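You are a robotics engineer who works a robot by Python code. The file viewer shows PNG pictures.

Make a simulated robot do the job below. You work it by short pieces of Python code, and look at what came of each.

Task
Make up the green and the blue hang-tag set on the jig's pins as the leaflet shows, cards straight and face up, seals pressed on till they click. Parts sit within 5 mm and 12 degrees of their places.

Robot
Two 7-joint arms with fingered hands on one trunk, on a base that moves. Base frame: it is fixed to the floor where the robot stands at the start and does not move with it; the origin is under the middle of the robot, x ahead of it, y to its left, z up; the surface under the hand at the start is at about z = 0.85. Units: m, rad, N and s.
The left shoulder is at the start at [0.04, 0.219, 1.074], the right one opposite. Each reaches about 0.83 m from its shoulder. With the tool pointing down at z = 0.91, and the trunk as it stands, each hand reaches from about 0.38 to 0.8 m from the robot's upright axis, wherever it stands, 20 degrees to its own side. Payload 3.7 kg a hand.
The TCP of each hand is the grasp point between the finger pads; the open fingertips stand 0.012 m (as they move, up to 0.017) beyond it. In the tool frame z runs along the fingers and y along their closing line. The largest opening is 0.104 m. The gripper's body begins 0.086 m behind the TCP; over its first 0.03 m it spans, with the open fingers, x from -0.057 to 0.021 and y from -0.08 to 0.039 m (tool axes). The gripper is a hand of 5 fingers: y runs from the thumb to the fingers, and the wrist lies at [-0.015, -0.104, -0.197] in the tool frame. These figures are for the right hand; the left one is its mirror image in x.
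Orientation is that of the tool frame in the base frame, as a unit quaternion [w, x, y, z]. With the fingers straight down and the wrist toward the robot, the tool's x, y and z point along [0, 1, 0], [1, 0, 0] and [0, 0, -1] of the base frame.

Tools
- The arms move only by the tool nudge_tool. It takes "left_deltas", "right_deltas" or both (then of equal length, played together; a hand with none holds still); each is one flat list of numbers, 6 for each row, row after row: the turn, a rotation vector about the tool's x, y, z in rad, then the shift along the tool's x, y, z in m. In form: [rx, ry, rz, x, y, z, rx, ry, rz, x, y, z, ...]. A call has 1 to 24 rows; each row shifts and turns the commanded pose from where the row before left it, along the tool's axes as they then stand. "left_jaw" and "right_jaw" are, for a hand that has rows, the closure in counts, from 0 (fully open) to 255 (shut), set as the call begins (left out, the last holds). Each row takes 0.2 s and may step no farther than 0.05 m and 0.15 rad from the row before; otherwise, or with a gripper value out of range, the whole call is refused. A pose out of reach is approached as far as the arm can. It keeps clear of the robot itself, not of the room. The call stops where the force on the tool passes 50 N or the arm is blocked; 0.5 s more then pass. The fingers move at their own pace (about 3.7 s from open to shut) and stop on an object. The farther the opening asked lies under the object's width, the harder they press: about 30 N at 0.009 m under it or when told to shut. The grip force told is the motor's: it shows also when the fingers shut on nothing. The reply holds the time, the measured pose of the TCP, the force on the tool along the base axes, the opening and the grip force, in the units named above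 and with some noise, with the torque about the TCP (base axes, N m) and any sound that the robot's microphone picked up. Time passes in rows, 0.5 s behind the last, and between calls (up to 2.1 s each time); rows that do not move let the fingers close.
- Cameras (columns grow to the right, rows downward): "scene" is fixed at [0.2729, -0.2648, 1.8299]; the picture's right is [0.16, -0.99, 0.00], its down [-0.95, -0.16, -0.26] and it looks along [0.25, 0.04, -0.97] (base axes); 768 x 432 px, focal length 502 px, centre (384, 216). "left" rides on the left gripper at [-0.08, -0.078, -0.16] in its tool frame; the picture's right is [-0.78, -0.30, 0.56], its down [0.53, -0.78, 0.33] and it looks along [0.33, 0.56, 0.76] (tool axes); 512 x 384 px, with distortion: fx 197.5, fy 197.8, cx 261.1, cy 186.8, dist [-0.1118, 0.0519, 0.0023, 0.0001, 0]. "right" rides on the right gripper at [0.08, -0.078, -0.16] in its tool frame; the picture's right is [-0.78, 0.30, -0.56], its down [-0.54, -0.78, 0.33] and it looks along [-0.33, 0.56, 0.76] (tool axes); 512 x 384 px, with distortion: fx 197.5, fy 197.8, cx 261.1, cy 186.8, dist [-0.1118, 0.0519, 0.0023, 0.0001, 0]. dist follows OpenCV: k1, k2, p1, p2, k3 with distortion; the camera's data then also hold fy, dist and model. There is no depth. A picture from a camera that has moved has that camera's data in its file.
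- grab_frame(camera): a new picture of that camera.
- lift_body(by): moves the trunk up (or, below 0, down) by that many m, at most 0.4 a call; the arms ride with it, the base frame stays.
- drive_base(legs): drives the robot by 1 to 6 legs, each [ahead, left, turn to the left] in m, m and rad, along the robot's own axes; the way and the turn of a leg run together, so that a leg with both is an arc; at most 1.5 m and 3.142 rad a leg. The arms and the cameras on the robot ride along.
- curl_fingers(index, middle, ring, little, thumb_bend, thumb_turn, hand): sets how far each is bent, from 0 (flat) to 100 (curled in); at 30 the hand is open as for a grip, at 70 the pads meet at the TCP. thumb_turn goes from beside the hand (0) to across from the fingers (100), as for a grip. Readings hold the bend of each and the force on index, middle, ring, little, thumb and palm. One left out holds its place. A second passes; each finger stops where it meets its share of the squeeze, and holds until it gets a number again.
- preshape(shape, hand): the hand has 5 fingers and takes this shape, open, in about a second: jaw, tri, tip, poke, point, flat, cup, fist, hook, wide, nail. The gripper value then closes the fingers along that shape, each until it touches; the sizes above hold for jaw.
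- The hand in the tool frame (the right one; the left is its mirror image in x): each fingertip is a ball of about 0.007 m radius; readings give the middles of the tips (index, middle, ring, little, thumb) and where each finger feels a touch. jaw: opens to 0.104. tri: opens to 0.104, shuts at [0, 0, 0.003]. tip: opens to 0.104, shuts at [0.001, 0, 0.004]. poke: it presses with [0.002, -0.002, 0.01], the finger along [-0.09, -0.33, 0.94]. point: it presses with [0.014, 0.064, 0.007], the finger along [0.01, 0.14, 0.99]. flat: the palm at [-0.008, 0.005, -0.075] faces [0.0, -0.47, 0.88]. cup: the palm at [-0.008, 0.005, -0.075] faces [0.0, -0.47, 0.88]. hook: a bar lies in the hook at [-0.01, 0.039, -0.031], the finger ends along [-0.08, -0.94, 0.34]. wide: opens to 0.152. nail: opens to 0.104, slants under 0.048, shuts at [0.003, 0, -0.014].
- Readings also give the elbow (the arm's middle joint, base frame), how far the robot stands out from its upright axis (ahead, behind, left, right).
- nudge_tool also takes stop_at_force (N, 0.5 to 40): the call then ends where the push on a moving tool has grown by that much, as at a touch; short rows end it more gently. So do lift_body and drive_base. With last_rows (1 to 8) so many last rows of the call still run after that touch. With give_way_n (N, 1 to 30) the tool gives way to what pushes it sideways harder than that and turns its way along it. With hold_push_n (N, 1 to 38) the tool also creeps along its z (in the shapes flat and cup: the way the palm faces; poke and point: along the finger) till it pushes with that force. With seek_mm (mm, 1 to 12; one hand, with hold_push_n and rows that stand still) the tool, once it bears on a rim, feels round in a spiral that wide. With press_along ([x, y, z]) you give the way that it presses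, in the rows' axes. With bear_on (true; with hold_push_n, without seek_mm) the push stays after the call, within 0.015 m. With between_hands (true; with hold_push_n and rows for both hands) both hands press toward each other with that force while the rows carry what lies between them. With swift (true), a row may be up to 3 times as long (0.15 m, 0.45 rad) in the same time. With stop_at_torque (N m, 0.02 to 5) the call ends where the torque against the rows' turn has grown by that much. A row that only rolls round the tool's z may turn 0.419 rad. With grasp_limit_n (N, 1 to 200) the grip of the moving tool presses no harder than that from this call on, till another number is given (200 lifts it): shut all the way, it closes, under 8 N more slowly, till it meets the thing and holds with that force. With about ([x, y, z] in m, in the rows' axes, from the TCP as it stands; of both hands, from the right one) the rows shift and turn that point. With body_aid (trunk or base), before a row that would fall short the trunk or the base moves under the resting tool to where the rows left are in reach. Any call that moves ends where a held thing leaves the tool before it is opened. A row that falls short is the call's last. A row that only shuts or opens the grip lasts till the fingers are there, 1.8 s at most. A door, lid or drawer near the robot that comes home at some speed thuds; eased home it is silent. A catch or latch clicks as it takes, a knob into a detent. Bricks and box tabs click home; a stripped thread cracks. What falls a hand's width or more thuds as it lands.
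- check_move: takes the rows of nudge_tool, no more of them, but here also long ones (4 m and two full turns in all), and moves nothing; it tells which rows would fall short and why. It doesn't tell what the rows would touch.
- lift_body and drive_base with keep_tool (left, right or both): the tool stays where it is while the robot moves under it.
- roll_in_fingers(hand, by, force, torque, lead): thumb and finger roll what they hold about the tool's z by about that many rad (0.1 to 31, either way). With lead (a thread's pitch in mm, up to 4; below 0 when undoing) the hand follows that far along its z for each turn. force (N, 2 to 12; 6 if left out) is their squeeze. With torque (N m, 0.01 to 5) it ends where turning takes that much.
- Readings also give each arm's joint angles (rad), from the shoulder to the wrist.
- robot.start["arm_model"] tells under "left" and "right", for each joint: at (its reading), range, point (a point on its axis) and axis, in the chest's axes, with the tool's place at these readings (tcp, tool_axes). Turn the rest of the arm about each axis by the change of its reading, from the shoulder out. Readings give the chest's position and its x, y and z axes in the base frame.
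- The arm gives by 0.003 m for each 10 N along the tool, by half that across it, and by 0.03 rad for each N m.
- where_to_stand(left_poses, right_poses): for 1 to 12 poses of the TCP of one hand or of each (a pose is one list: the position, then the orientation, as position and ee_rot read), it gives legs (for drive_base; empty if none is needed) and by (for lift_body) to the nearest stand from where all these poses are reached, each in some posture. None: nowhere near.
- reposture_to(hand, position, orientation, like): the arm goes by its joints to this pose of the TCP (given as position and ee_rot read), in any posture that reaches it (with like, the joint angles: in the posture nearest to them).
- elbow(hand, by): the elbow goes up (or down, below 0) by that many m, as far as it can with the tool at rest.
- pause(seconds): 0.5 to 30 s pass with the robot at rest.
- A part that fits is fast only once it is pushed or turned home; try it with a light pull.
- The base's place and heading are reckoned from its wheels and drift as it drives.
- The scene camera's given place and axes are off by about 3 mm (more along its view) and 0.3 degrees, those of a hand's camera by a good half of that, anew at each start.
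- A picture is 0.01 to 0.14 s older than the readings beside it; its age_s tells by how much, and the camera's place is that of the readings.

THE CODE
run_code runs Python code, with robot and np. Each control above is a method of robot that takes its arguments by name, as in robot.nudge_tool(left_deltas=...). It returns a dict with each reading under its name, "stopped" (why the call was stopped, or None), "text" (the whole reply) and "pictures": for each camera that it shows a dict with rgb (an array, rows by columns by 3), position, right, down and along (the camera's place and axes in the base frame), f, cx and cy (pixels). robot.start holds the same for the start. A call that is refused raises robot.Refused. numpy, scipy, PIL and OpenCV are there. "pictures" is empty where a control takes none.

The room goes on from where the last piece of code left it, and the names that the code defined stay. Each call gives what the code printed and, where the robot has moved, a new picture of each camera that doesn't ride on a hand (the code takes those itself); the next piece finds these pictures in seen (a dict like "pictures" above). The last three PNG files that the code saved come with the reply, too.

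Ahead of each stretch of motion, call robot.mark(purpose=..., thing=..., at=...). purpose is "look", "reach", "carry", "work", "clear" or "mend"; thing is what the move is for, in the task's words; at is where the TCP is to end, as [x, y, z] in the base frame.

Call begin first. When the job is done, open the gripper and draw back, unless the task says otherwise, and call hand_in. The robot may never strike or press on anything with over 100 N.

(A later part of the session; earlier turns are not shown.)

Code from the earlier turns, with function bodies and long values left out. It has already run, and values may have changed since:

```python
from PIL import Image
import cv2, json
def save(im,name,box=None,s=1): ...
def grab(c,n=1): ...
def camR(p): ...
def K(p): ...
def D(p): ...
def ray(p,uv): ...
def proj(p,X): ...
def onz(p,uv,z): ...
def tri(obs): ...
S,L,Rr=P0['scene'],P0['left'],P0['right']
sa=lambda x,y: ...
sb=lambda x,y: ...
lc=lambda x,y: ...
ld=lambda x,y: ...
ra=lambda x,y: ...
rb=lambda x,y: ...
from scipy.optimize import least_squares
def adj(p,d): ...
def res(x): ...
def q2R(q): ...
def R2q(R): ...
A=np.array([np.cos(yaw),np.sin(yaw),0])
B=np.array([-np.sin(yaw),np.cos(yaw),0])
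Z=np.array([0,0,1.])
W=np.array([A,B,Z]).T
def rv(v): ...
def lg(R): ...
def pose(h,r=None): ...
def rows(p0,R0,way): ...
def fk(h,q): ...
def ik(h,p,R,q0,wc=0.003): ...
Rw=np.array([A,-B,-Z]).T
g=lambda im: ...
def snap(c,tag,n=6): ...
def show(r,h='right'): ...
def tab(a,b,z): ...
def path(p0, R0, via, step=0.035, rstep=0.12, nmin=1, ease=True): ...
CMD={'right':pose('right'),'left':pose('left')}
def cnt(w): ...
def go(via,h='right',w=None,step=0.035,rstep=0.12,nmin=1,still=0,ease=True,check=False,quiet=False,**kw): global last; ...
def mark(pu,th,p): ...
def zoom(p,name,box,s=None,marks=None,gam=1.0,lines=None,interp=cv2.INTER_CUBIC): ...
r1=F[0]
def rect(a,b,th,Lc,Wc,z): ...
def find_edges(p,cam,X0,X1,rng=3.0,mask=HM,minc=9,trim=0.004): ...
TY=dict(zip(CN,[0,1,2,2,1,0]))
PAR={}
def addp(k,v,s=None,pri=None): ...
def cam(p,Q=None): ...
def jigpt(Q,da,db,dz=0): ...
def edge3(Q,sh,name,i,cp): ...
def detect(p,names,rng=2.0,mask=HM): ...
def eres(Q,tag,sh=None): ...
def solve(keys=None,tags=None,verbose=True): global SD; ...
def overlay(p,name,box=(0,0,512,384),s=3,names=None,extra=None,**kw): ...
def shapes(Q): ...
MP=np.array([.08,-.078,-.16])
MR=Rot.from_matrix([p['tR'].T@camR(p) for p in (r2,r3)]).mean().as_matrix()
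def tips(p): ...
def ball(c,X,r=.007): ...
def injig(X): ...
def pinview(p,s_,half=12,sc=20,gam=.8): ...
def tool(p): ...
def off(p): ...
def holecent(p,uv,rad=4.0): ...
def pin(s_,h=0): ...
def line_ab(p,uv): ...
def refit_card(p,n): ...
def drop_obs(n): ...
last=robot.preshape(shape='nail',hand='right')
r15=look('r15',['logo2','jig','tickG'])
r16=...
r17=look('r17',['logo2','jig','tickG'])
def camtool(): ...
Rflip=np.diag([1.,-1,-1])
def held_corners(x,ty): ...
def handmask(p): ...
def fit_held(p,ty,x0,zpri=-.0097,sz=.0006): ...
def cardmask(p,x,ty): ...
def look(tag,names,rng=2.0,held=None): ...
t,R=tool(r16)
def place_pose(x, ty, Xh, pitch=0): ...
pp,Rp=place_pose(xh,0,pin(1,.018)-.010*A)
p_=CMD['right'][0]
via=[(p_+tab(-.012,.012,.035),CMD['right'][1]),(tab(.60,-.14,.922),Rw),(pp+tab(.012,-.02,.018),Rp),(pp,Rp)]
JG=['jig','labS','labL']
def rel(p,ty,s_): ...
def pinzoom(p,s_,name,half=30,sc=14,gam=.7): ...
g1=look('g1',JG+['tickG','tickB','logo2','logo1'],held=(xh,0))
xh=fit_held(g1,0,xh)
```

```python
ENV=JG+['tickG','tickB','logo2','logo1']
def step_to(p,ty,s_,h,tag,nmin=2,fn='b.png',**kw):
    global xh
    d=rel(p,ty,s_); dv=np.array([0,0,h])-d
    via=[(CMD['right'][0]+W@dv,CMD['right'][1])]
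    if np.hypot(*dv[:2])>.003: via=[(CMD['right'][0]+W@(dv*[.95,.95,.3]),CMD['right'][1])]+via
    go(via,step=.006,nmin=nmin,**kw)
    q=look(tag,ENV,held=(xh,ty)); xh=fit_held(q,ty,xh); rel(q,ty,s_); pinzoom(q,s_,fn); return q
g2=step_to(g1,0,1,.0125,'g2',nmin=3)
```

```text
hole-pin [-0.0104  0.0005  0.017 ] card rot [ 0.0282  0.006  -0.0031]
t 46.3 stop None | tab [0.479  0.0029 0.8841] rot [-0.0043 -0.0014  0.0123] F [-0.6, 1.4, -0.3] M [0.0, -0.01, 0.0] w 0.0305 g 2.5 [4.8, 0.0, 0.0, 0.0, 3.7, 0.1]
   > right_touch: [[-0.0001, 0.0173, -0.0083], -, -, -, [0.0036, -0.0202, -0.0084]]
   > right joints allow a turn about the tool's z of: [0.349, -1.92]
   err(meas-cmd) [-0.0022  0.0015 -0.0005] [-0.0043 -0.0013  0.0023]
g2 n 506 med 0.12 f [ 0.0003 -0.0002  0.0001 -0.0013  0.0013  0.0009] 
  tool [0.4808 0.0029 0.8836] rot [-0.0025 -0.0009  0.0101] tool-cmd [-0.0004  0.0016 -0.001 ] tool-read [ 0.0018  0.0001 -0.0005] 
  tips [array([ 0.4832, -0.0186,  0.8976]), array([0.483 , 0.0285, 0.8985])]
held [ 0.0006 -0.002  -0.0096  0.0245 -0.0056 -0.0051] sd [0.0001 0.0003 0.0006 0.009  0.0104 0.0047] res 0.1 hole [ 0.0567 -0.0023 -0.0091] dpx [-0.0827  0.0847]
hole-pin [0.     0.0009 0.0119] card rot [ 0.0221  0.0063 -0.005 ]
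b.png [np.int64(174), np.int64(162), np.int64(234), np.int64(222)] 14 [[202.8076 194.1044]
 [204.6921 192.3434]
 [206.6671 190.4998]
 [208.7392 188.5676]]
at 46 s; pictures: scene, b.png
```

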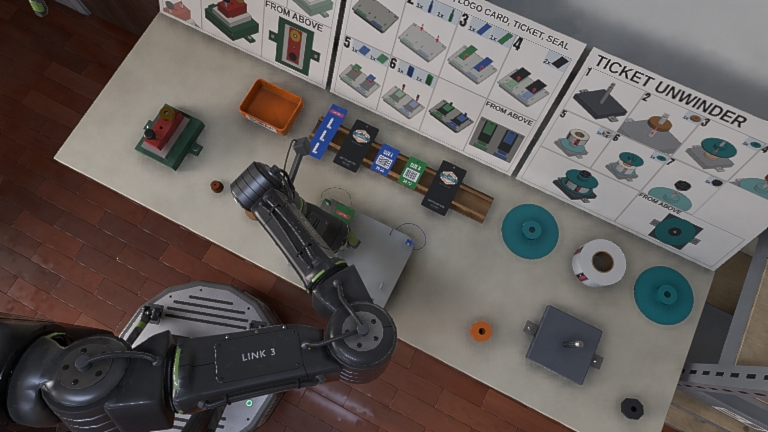

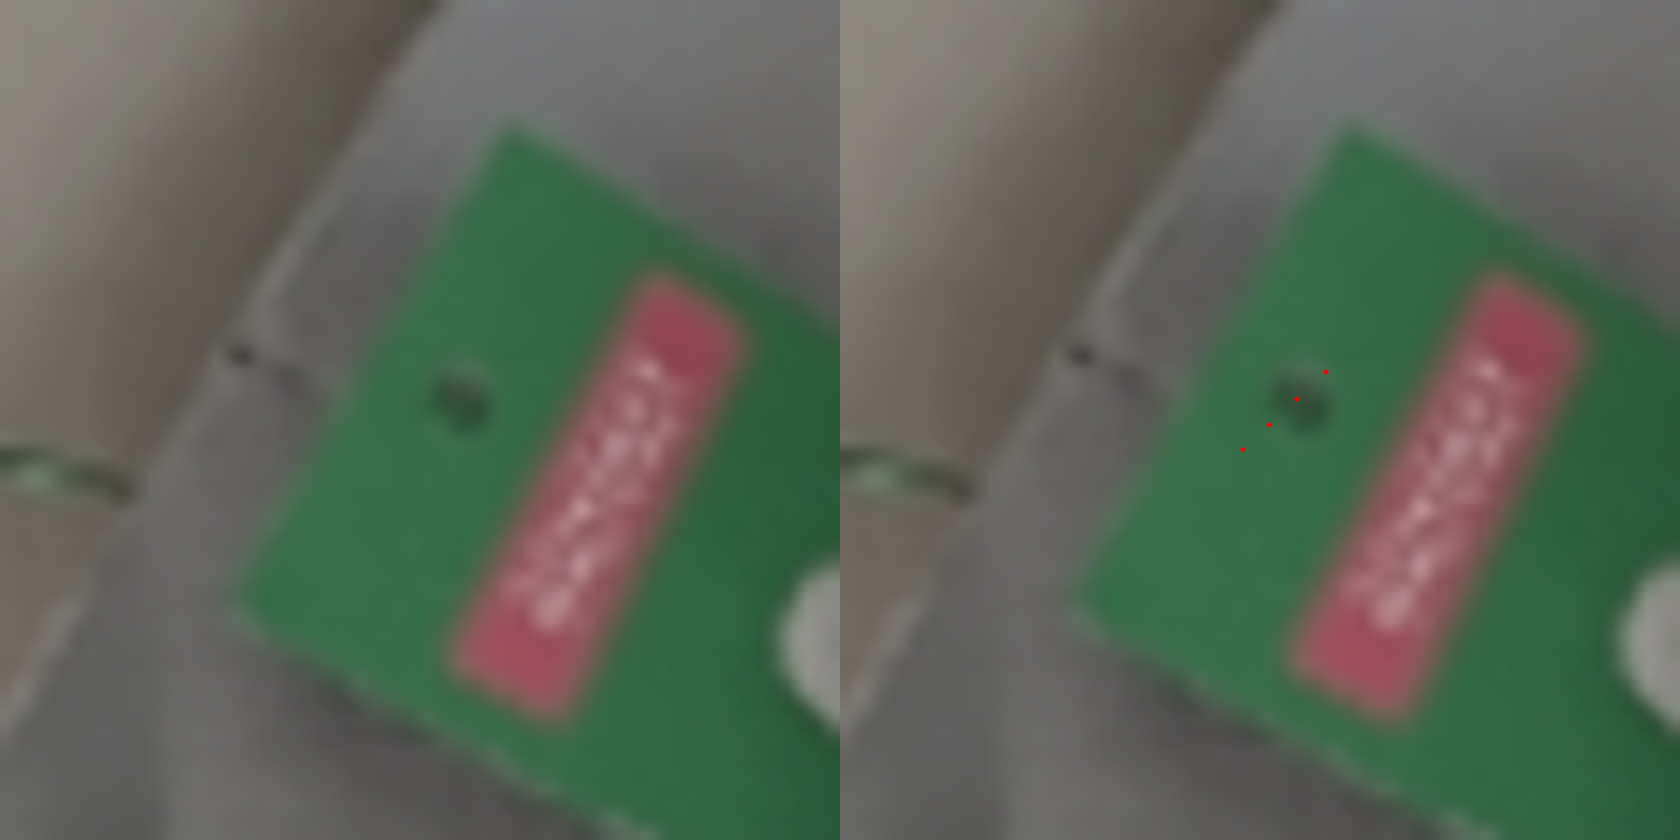

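```python
def thread(p,ty,s_,tag,h1=.0102,h2=.0065):
    global xh
    d=rel(p,ty,s_); p1=CMD['right'][0]+W@(np.array([0,0,min(h1,d[2]-.0003)])-d); p2=CMD['right'][0]+W@(np.array([0,0,h2])-d)
    go([(p1,CMD['right'][1]),(p2,CMD['right'][1])],step=.0016,ease=False)
    hu0=p['hu']
    q=look(tag,ENV,held=(xh,ty)); xh=fit_held(q,ty,xh); rel(q,ty,s_); print('hole px shift',q['hu']-hu0); pinzoom(q,s_,'b.png'); return q
g3=thread(g2,0,1,'g3')
```

```text
hole-pin [0.     0.0009 0.0119] card rot [ 0.0221  0.0063 -0.005 ]
t 47.5 stop None | tab [ 0.4801 -0.0002  0.8798] rot [-0.0043 -0.0014  0.0123] F [0.0, 0.7, 0.4] M [-0.06, -0.03, -0.01] w 0.0305 g 3.3 [4.7, 0.1, 0.0, 0.0, 3.7, 0.1]
   > right_touch: [[0.0006, 0.0169, -0.0082], -, -, -, [0.0038, -0.0199, -0.0086]]
   > right joints allow a turn about the tool's z of: [0.349, -1.92]
   err(meas-cmd) [-0.001  -0.0007  0.0006] [-0.0043 -0.0013  0.0023]
g3 n 504 med 0.13 f [-0.0014 -0.001   0.0017 -0.0014  0.0005 -0.0009] 
  tool [0.4813 0.0013 0.8791] rot [-0.0014  0.0007  0.0111] tool-cmd [ 0.0001  0.0009 -0.0002] tool-read [ 0.0012  0.0016 -0.0007] 
  tips [array([ 0.4836, -0.0202,  0.893 ]), array([0.4835, 0.0269, 0.8939])]
held [ 0.0006 -0.0018 -0.0092  0.0205 -0.01   -0.0021] sd [0.0001 0.0003 0.0006 0.0093 0.0113 0.0052] res 0.14 hole [ 0.0567 -0.0019 -0.0084] dpx [0.5526 0.3032]
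hole-pin [ 0.0006 -0.0011  0.0067] card rot [ 0.0192  0.0092 -0.009 ]
hole px shift [-0.7635 -0.3286]
b.png [np.int64(176), np.int64(162), np.int64(236), np.int64(222)] 14 [[204.1447 194.3578]
 [206.098  192.5582]
 [208.1476 190.6719]
 [210.3005 188.6926]]
at 47 s; pictures: scene, b.png
```

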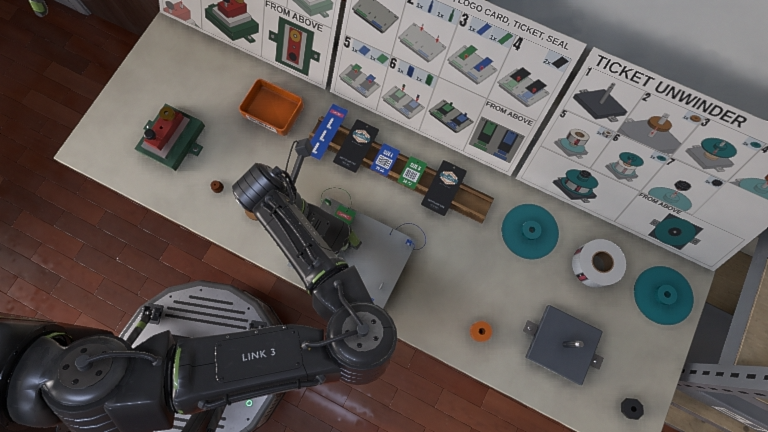

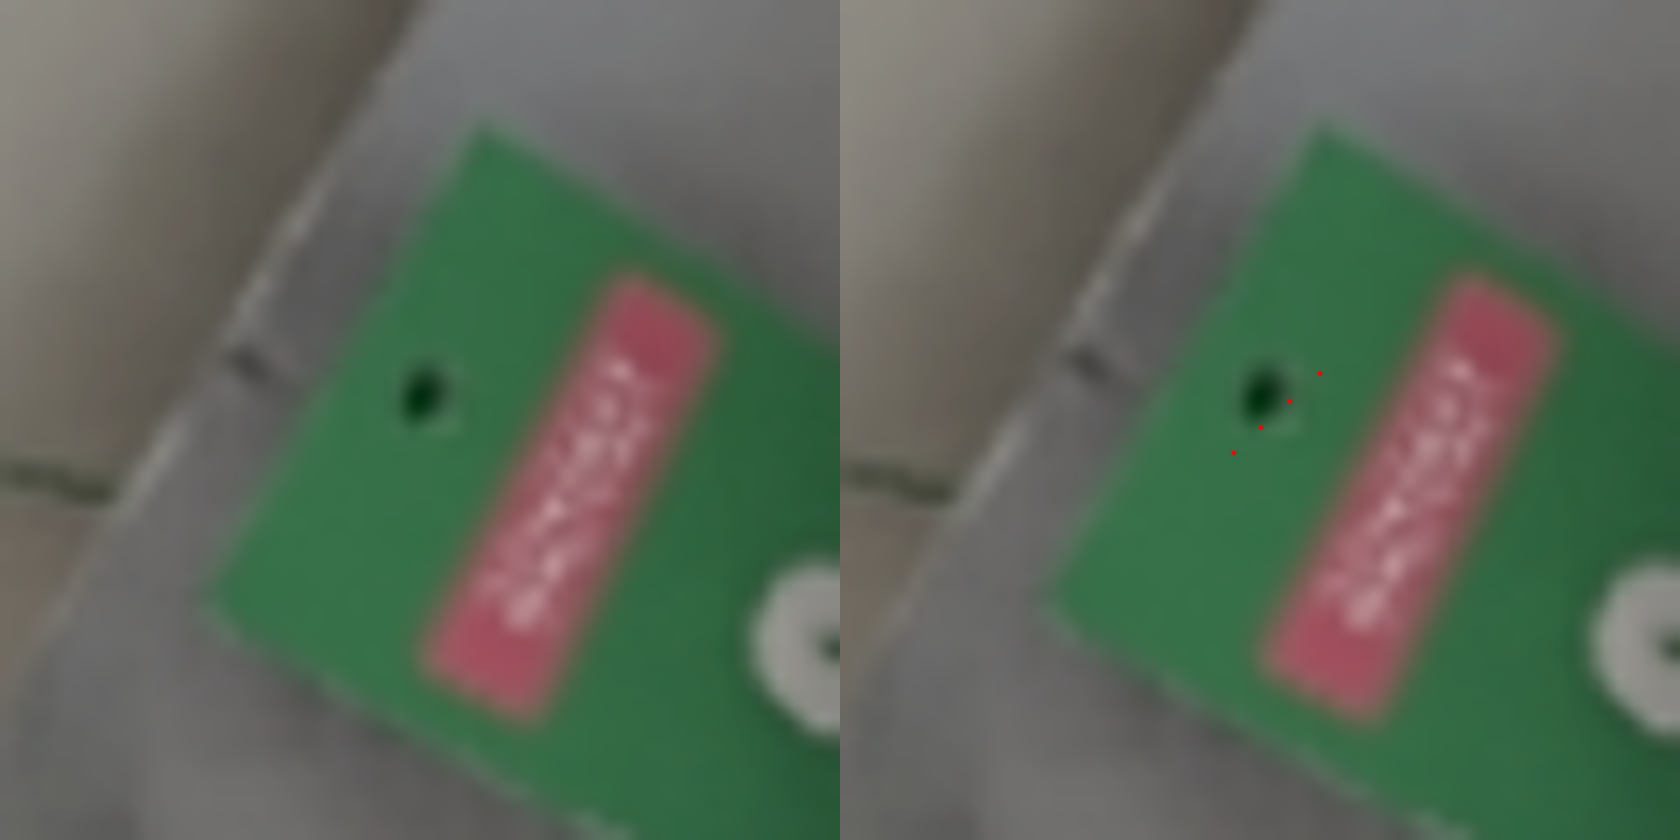

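```python
d=rel(g3,0,1)
go([(CMD['right'][0]+W@(np.array([0,-.0003,.002])-d),CMD['right'][1])],step=.002,stop_at_force=2.5)
g4=look('g4',ENV,held=(xh,0)); fit_held(g4,0,xh); rel(g4,0,1); pinzoom(g4,1,'b.png')
```

```text
hole-pin [ 0.0006 -0.0011  0.0067] card rot [ 0.0192  0.0092 -0.009 ]
t 48.6 stop None | tab [0.4795 0.0012 0.8743] rot [-0.0043 -0.0014  0.0123] F [-0.3, -0.6, 0.0] M [0.02, -0.01, -0.04] w 0.0305 g 3.4 [5.0, 0.0, 0.0, 0.0, 3.8, 0.0]
   > right_touch: [[-0.0003, 0.017, -0.0075], -, -, -, [0.0038, -0.0197, -0.0087]]
   > right joints allow a turn about the tool's z of: [0.349, -1.92]
   err(meas-cmd) [-0.0011 -0.0001 -0.0002] [-0.0043 -0.0013  0.0023]
g4 n 520 med 0.12 f [-0.0009  0.0002  0.0001 -0.0005 -0.0001 -0.001 ] 
  tool [0.4812 0.002  0.8742] rot [-0.0021  0.001   0.0113] tool-cmd [ 0.0006  0.0008 -0.0004] tool-read [ 0.0017  0.0008 -0.0001] 
  tips [array([ 0.4835, -0.0195,  0.8881]), array([0.4833, 0.0277, 0.889 ])]
held [ 0.0007 -0.0018 -0.0092  0.0257 -0.0046 -0.0031] sd [0.0001 0.0003 0.0006 0.0092 0.0118 0.0055] res 0.15 hole [ 0.0568 -0.002  -0.0087] dpx [0.5282 0.6262]
hole-pin [ 0.0005 -0.0004  0.0021] card rot [ 0.0236  0.0035 -0.0082]
b.png [np.int64(178), np.int64(159), np.int64(238), np.int64(219)] 14 [[206.2865 191.8422]
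 [208.3367 189.9393]
 [210.49   187.9429]
 [212.754  185.8463]]
at 49 s; pictures: scene, b.png
```

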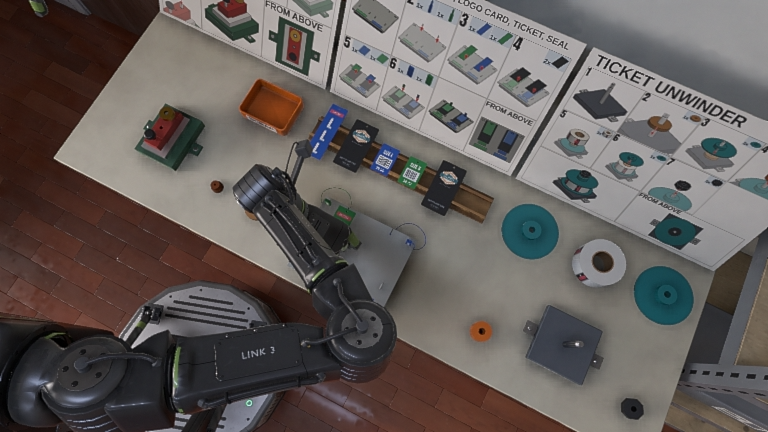

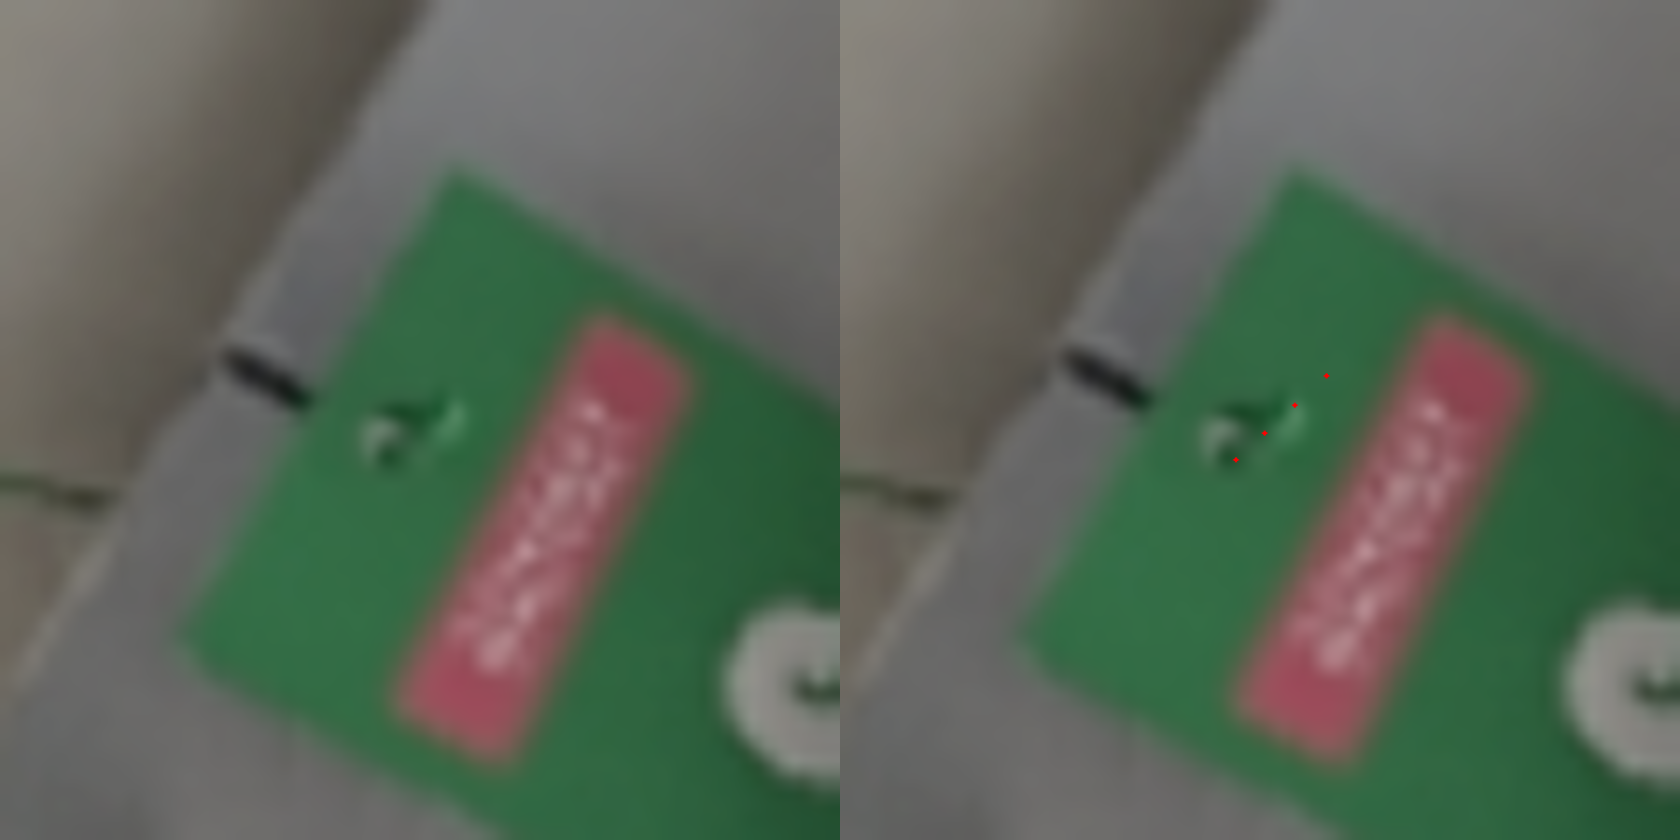

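```python
mark('clear','green band',CMD['right'][0]+.03*Z)
go([],w=.047,still=1); print(last['right_fingertips'][0],last['right_fingertips'][4])
g5=look('g5',ENV,held=(xh,0))
Image.fromarray(np.hstack([zoom(p,None,(180,160,290,290),7,gam=.7) for p in (g4,g5)])).save('a.png')
x_=fit_held(g5,0,xh,zpri=-.008,sz=.002); rel(g5,0,1)
```

```text
t 49.9 stop None | tab [0.4795 0.0011 0.8745] rot [-0.0043 -0.0014  0.0123] F [-0.4, -0.5, 0.3] M [-0.03, 0.04, -0.01] w 0.0472 g 0.0 [0.0, 0.1, 0.1, 0.0, 0.1, 0.1]
   > right_mean force: [-0.07, -0.09, 0.18]
   > right joints allow a turn about the tool's z of: [0.349, -1.92]
   err(meas-cmd) [-0.0011 -0.0002 -0.    ] [-0.0043 -0.0013  0.0023]
[0.0011, 0.0308, -0.0128] [0.001, -0.0305, -0.0147]
g5 n 522 med 0.12 f [-0.0008  0.0002  0.     -0.0007 -0.0003 -0.0013] 
  tool [0.4812 0.002  0.8743] rot [-0.0012  0.0006  0.011 ] tool-cmd [ 0.0006  0.0008 -0.0002] tool-read [ 0.0017  0.0009 -0.0002] 
  tips [array([ 0.4819, -0.0287,  0.8871]), array([0.4825, 0.0326, 0.889 ])]
held [ 0.0009 -0.003  -0.0091  0.0581 -0.0033  0.0005] sd [0.0002 0.0007 0.0014 0.0162 0.0091 0.0047] res 0.09 hole [ 0.057  -0.003  -0.0088] dpx [-0.4382  0.5086]
hole-pin [0.0007 0.0006 0.0023] card rot [ 0.0569  0.0024 -0.0115]
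at 50 s; pictures: scene, a.png
```

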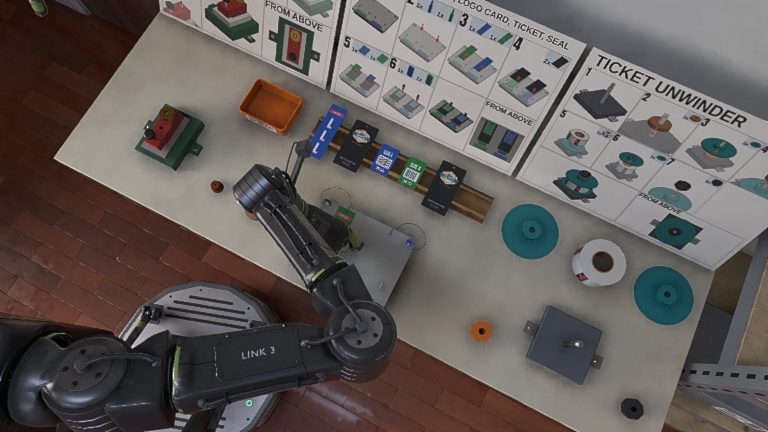

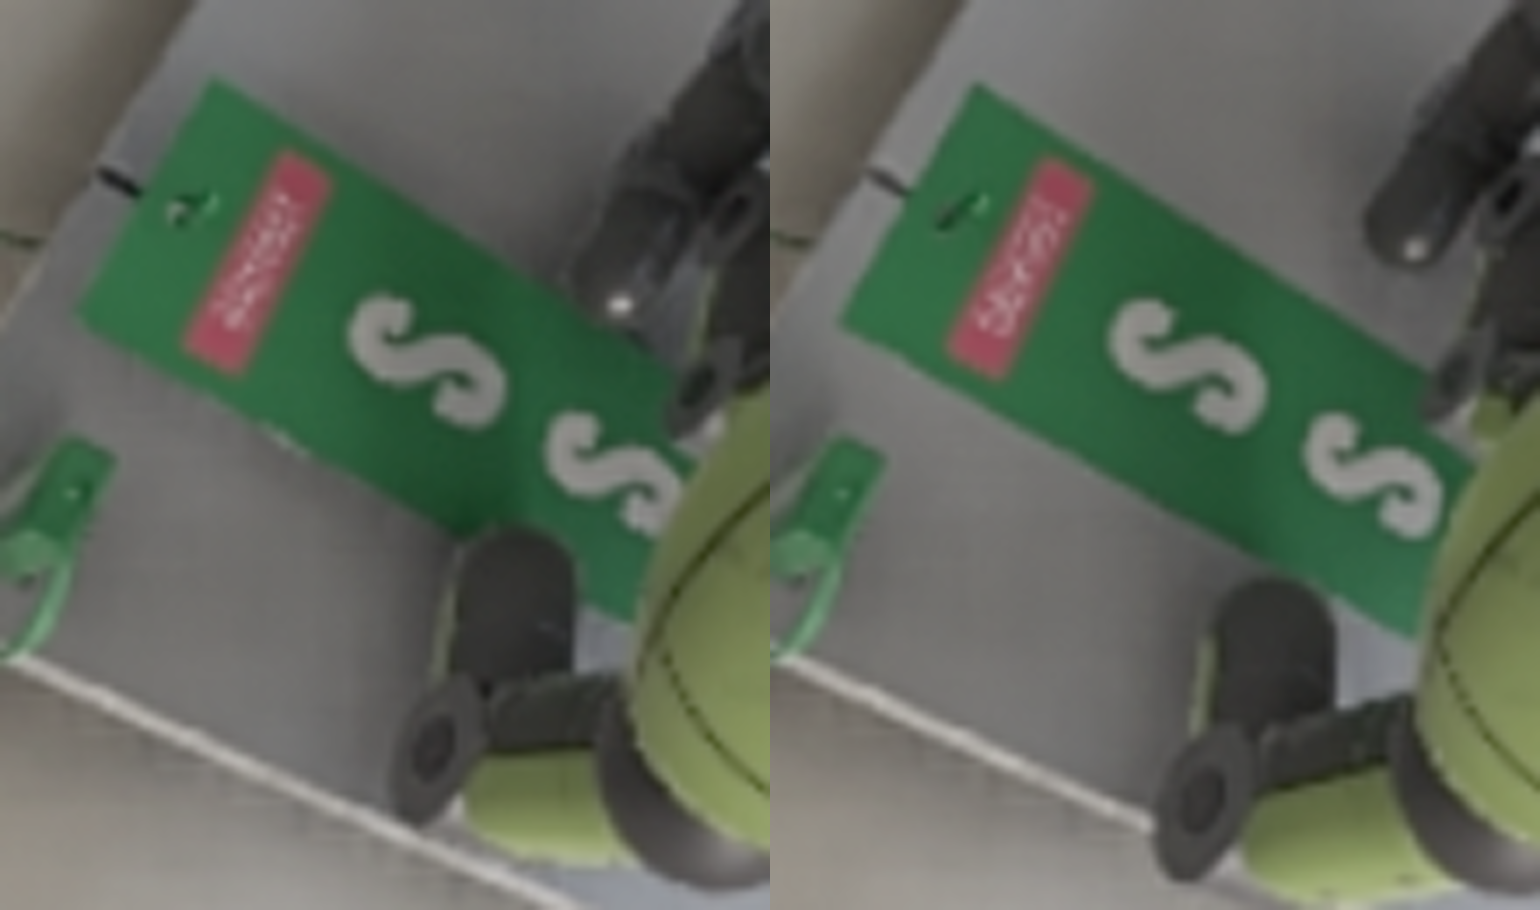

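```python
RACK=['bandB','logo1','tickB','tickG','logo2']
def pick_pose(n,dz=-.0105):
    c=PAR[n]; return tab(c[0]-.0015,c[1]-.0007,PAR['zc'][0]+dz),rv(c[2]*Z)@Rw
def to_card(n,thing,w,tag,dz=-.0105,over=.010):
    tgt,Rc=pick_pose(n,dz); p_=CMD['right'][0]; mark('reach',thing,tgt)
    o=tab(0,.0008,0); e=tgt-o+over*Z; d=(e-p_)*np.array([1,1,0])
    z=lambda v,zz:np.array([v[0],v[1],zz])
    via=[(p_+.012*Z,CMD['right'][1]),(z(p_+.12*d,.918),Rw),(z(p_+.55*d,.925),Rw),(z(p_+.95*d,e[2]+.018),Rc),(e,Rc)]
    go(via,w=w,step=.03,grasp_limit_n=200); print(last['right_fingertips'][0],last['right_fingertips'][4],last['right_joint angles'])
    p=look(tag,[k for k in RACK]+['jig']); overlay(p,'a.png',names=RACK+['jig'],extra=[ball(cam(p),x) for x in tips(p)]); print(W.T@tgt); return p
b1=to_card('bandB','blue band',.044,'b1')
```

```text
t 53.5 stop None | tab [0.6736 0.1252 0.8684] rot [0.     0.     0.0041] F [0.1, -0.5, -1.1] M [-0.02, 0.03, -0.01] w 0.0446 g 0.0 [0.1, 0.1, 0.1, 0.0, 0.0, 0.0]
   > right joints allow a turn about the tool's z of: [0.698, -2.094]
   err(meas-cmd) [-0.0008  0.0015  0.0031] [-0.     -0.      0.0007]
[0.0016, 0.0293, -0.0142] [0.0004, -0.0307, -0.015] [1.412, 0.592, -1.728, 1.089, 1.131, -1.773, 2.41]
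b1 n 400 med 0.16 f [ 0.0003  0.0011  0.0004 -0.001  -0.0006  0.0004] 
  tool [0.6749 0.1255 0.8671] rot [0.002  0.002  0.0022] tool-cmd [0.0006 0.0018 0.0018] tool-read [ 0.0014  0.0003 -0.0013] 
  tips [array([0.6765, 0.0962, 0.8813]), array([0.6754, 0.1562, 0.8822])]
a.png [0, 0, 512, 384] 3
[0.6744 0.1245 0.8553]
at 54 s; pictures: scene, a.png
```

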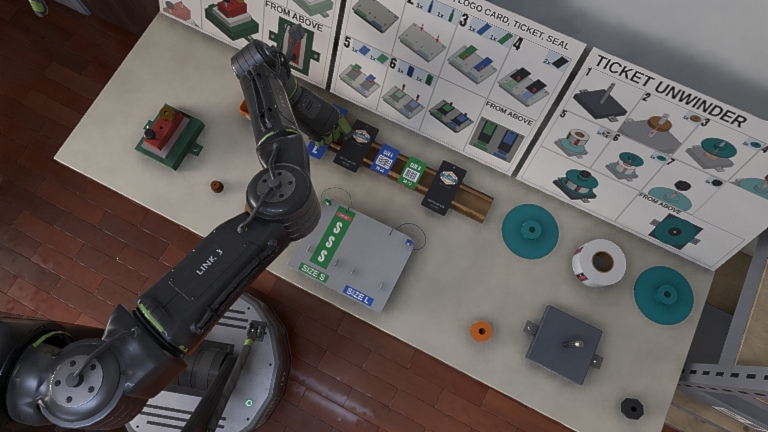

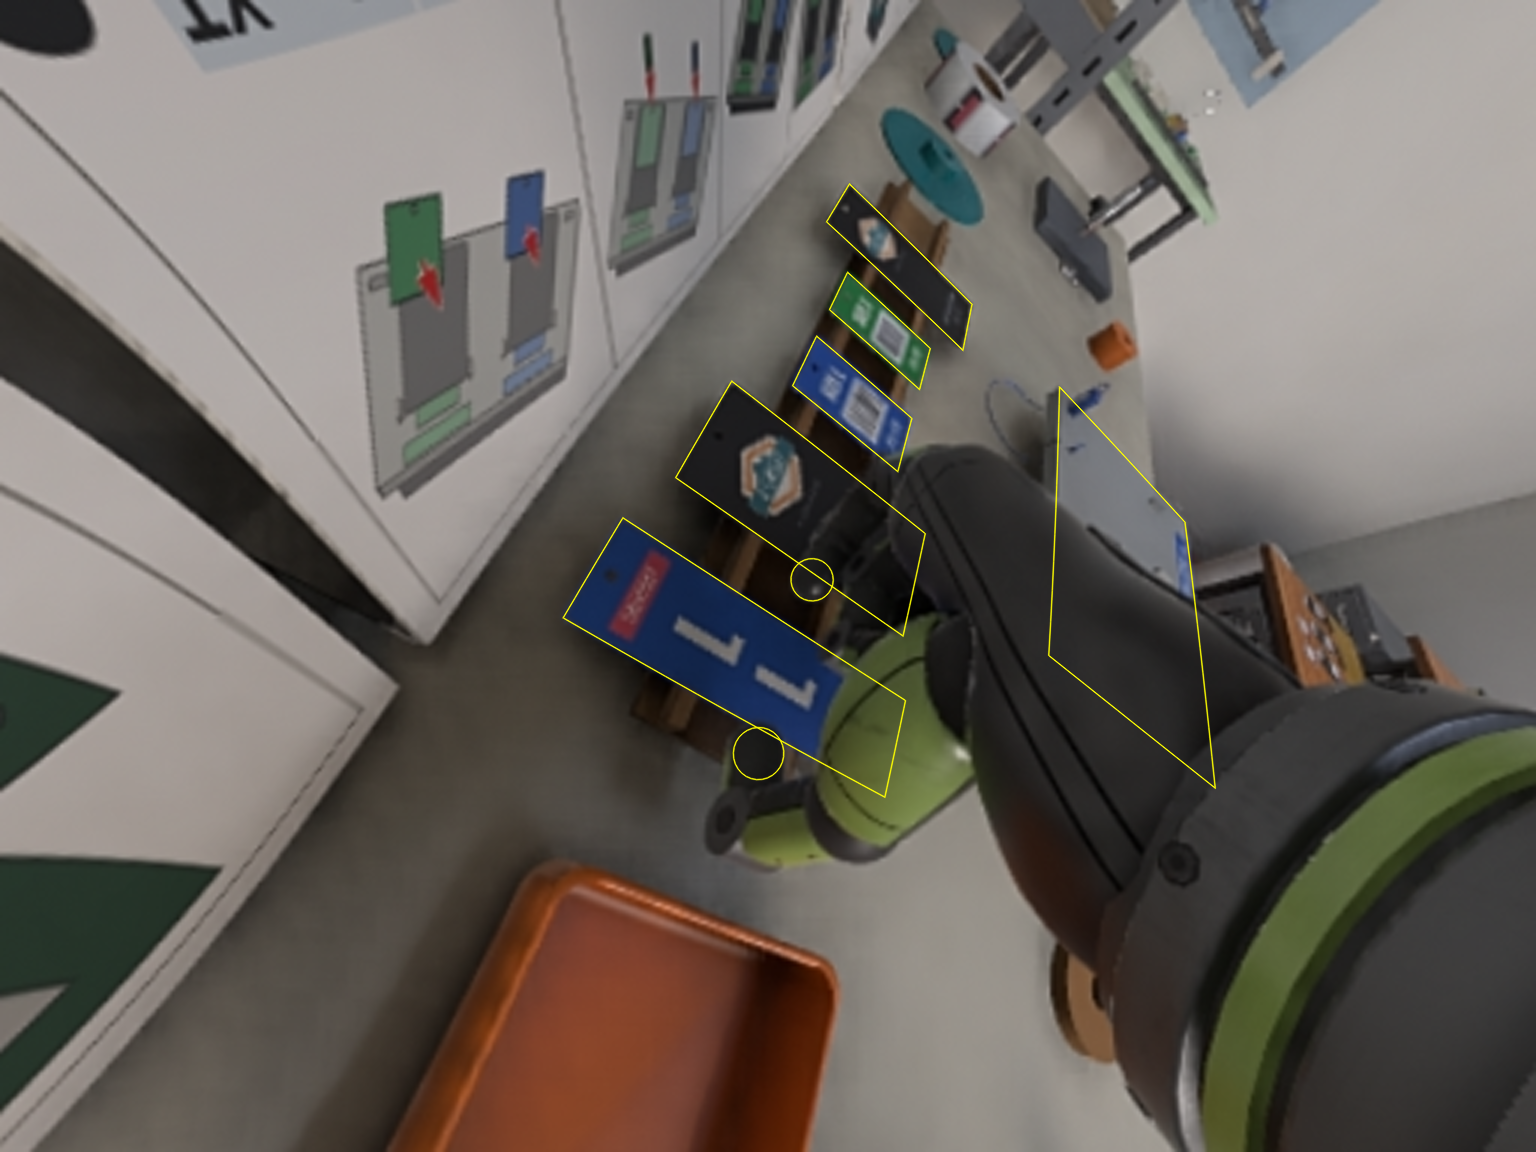

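```python
X,e=tri([(cam(S),np.array([285.5,134.])),(cam(b1),np.array([832,972])/3),(cam(r1),np.array([396,331])/2)]); print('tray rim',W.T@X,e)
o_,d_=ray(camtool(),np.array([725,860])/3); print('thumb knuckle',[o_+d_*(x-o_[0])/d_[0] for x in (.012,.008,.004)])
solve(); print(PAR['zc'],PAR['zj'],PAR['m_right'],PAR['bandB'],PAR['f_b1'],W.T@tool(b1)[0], 'r15',W.T@tool(r15)[0],'r16',W.T@tool(r16)[0])
```

```text
tray rim [0.6269 0.1988 0.872 ] [[-2.1, 0.8], [-1.6, -2.1], [1.3, -0.1]]
thumb knuckle [array([ 0.012 , -0.0622, -0.0377]), array([ 0.008 , -0.0613, -0.0303]), array([ 0.004 , -0.0603, -0.0228])]
{'S': (527, 0.13), 'L': (481, 0.1), 'R': (419, 0.13), 'r1': (229, 0.13), 'r2': (623, 0.1), 'r3': (548, 0.1), 'r4': (223, 0.09), 'r5': (213, 0.09), 'r6': (214, 0.09), 'r7': (271, 0.1), 'r8': (229, 0.08), 'r9': (198, 0.09), 'r10': (198, 0.1), 'r11': (188, 0.1), 'n64': (183, 0.1), 'n54': (186, 0.09), 'n46': (176, 0.1), 'r12': (207, 0.1), 'r13': (200, 0.09), 'r14': (195, 0.08), 'r15': (193, 0.08), 'r16': (198, 0.09), 'r17': (209, 0.09), 'g1': (531, 0.1), 'g2': (506, 0.11), 'g3': (504, 0.1), 'g4': (520, 0.1), 'g5': (522, 0.11), 'b1': (400, 0.14)}
[0.8666] [0.8818] [ 0.0021  0.0006  0.0009 -0.0009 -0.0019 -0.0007] [ 0.6755  0.125  -0.0039] [ 0.0006  0.0008  0.0001 -0.0009 -0.0001  0.0006] [0.6749 0.1253 0.8676] r15 [ 0.6733 -0.2189  0.8554] r16 [ 0.6734 -0.2183  0.8562]
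at 54 s; pictures: none, as the robot has not moved
```

```python
def down_card(p,n,tag,dz=-.0110,bias=(0,0,0)):
    tgt,Rc=pick_pose(n,dz); o=off(p)+tab(*bias)
    go([(tgt-o,Rc)],step=.005,stop_at_force=3)
    q=look(tag,RACK+['jig']); e=W.T@(tool(q)[0]-tgt); print('err to target',e); return q,e
def grip_card(n,tag,w=.026):
    global xh
    go([],w=w,still=4,grasp_limit_n=3); print(last['right_fingertips'][0],last['right_fingertips'][4])
    if n in RACK: RACK.remove(n)
    q=look(tag,RACK+['jig']); t,R=tool(q); zp=(R.T@(tab(*PAR[n][:2],PAR['zc'][0])-t))[2]; print('rack level in tool',zp)
    xh=fit_held(q,TY[n],[.001,-.002,-.0097,0,0,0])
    overlay(q,'b.png',(170,130,330,310),6,names=RACK+[n],gam=.6); return q
b2,e=down_card(b1,'bandB','b2',bias=(0,0,-.0006))
if abs(e[2])<.0009 and not last['stopped'] and 'right_touch' not in last: b3=grip_card('bandB','b3')
```

```text
t 54.6 stop None | tab [0.6725 0.1235 0.8543] rot [ 0.002  -0.0003  0.0041] F [-0.3, 0.2, 0.7] M [0.03, 0.0, -0.01] w 0.0446 g 0.0 [0.0, 0.1, 0.0, 0.0, 0.0, 0.0]
   > right joints allow a turn about the tool's z of: [0.698, -2.094]
   err(meas-cmd) [-0.0009  0.0008  0.0003] [ 0.002  -0.0003  0.0002]
b2 n 401 med 0.15 f [-0.0001 -0.0003 -0.0015  0.0013 -0.0001  0.0004] 
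  tool [0.6737 0.123  0.8551] rot [0.001  0.001  0.0035] tool-cmd [0.0003 0.0003 0.0011] tool-read [ 0.0012 -0.0006  0.0008] 
  tips [array([0.6752, 0.0937, 0.8693]), array([0.6742, 0.1537, 0.8702])]
err to target [-0.0003 -0.0013 -0.0005]
t 56.8 stop None | tab [0.6725 0.1235 0.8548] rot [0.     0.     0.0041] F [-0.3, 0.5, 3.6] M [0.01, 0.0, -0.01] w 0.0316 g 3.3 [4.1, 0.0, 0.0, 0.0, 4.4, 0.0]
   > right_mean force: [0.04, 0.12, 0.94]
   > right_touch: [[0.0016, 0.017, -0.0094], -, -, -, [0.0034, -0.0206, -0.009]]
   > right joints allow a turn about the tool's z of: [0.698, -2.094]
   err(meas-cmd) [-0.0009  0.0008  0.0008] [0.     0.     0.0002]
[0.0017, 0.0209, -0.0142] [0.0009, -0.0251, -0.0153]
b3 n 321 med 0.15 f [-0.     -0.0007 -0.0008  0.0013  0.0003  0.0002] 
  tool [0.6735 0.1223 0.8552] rot [0.0001 0.0006 0.0036] tool-cmd [ 0.0001 -0.0004  0.0012] tool-read [ 0.001  -0.0012  0.0004] 
  tips [array([0.6751, 0.1014, 0.8694]), array([0.6745, 0.1474, 0.8705])]
rack level in tool -0.011423010876678281
held [ 0.0013 -0.0014 -0.0099 -0.0128 -0.0147 -0.007 ] sd [0.0001 0.0003 0.0006 0.0098 0.011  0.0047] res 0.13 hole [ 0.0575 -0.0018 -0.0089] dpx [-0.1713 -0.0531]
b.png [170, 130, 330, 310] 6
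at 57 s; pictures: scene, b.png
```

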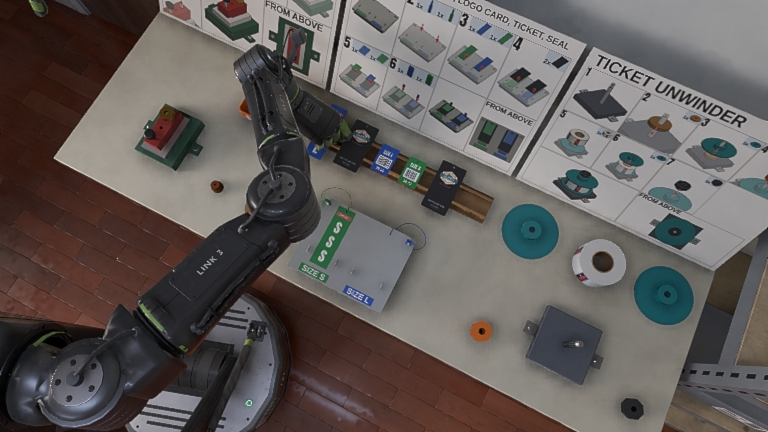

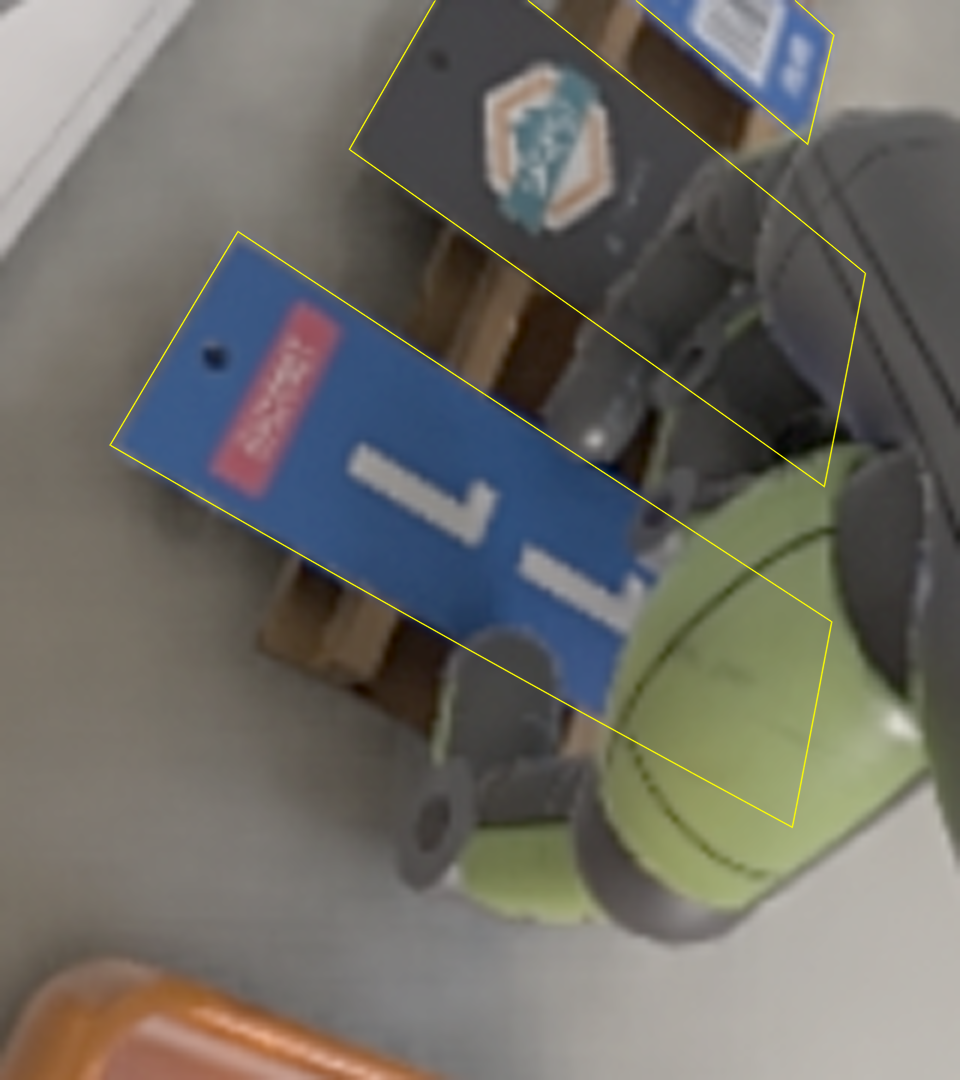

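```python
def carry(n,thing,s_,tag,hz=.018,zpri=-.0097,ztop=.925):
    global xh,ENV
    ty=TY[n]; x0=np.array(xh); x0[3:5]=0
    pp,Rp=place_pose(x0,ty,pin(s_,hz)-.010*A); pp=pp-tab(0,.0008,0)
    mark('carry',thing,place_pose(x0,ty,pin(s_,.003))[0])
    p_=CMD['right'][0]; d=(pp-p_)*np.array([1,1,0]); z=lambda v,zz:np.array([v[0],v[1],zz])
    via=[(p_+.015*Z,CMD['right'][1]),(z(p_+.08*d,ztop-.018),CMD['right'][1]),(z(p_+.4*d,ztop),Rw),(z(p_+.9*d,pp[2]+.02),Rp),(pp,Rp)]
    go(via,step=.026); print(last['right_joint angles'])
    if last['stopped']: return None
    ENV=['jig']+RACK
    q=look(tag,ENV,held=(xh,ty)); xh=fit_held(q,ty,xh,zpri=zpri); rel(q,ty,s_)
    overlay(q,'a.png',names=ENV); pinzoom(q,s_,'b.png'); return q
b4=carry('bandB','blue band',-1,'b4')
```

```text
t 61.4 stop None | tab [ 0.4672 -0.0937  0.8891] rot [0.0003 0.002  0.008 ] F [0.3, -0.2, 0.2] M [0.01, 0.01, 0.0] w 0.0313 g 3.4 [4.4, 0.1, 0.0, 0.0, 3.9, 0.1]
   > right_touch: [[-0.0001, 0.017, -0.0096], -, -, -, [0.0044, -0.02, -0.0087]]
   > right joints allow a turn about the tool's z of: [0.698, -1.745]
   err(meas-cmd) [-0.0024  0.0007 -0.001 ] [ 0.0003  0.002  -0.0017]
[1.395, 1.564, -1.765, 2.096, 0.976, -1.763, 2.482]
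b4 n 284 med 0.11 f [-0.0004 -0.0004  0.0002 -0.      0.0006 -0.0001] 
  tool [ 0.4691 -0.0933  0.89  ] rot [0.0034 0.0022 0.0108] tool-cmd [-0.0005  0.0012 -0.0001] tool-read [0.0019 0.0005 0.0009] 
  tips [array([ 0.4705, -0.1142,  0.9041]), array([ 0.4702, -0.0682,  0.9054])]
held [ 0.0012 -0.0016 -0.0097  0.0251  0.0088 -0.003 ] sd [0.0001 0.0003 0.0006 0.0087 0.01   0.0047] res 0.08 hole [ 0.0574 -0.0017 -0.01  ] dpx [-0.1734 -0.1034]
hole-pin [-0.0106  0.0002  0.0184] card rot [ 0.0284 -0.0111 -0.0078]
a.png [0, 0, 512, 384] 3
b.png [np.int64(160), np.int64(157), np.int64(220), np.int64(217)] 14 [[189.3249 189.3943]
 [190.8499 187.5577]
 [192.4489 185.6345]
 [194.1273 183.6188]]
at 61 s; pictures: scene, a.png, b.png
```

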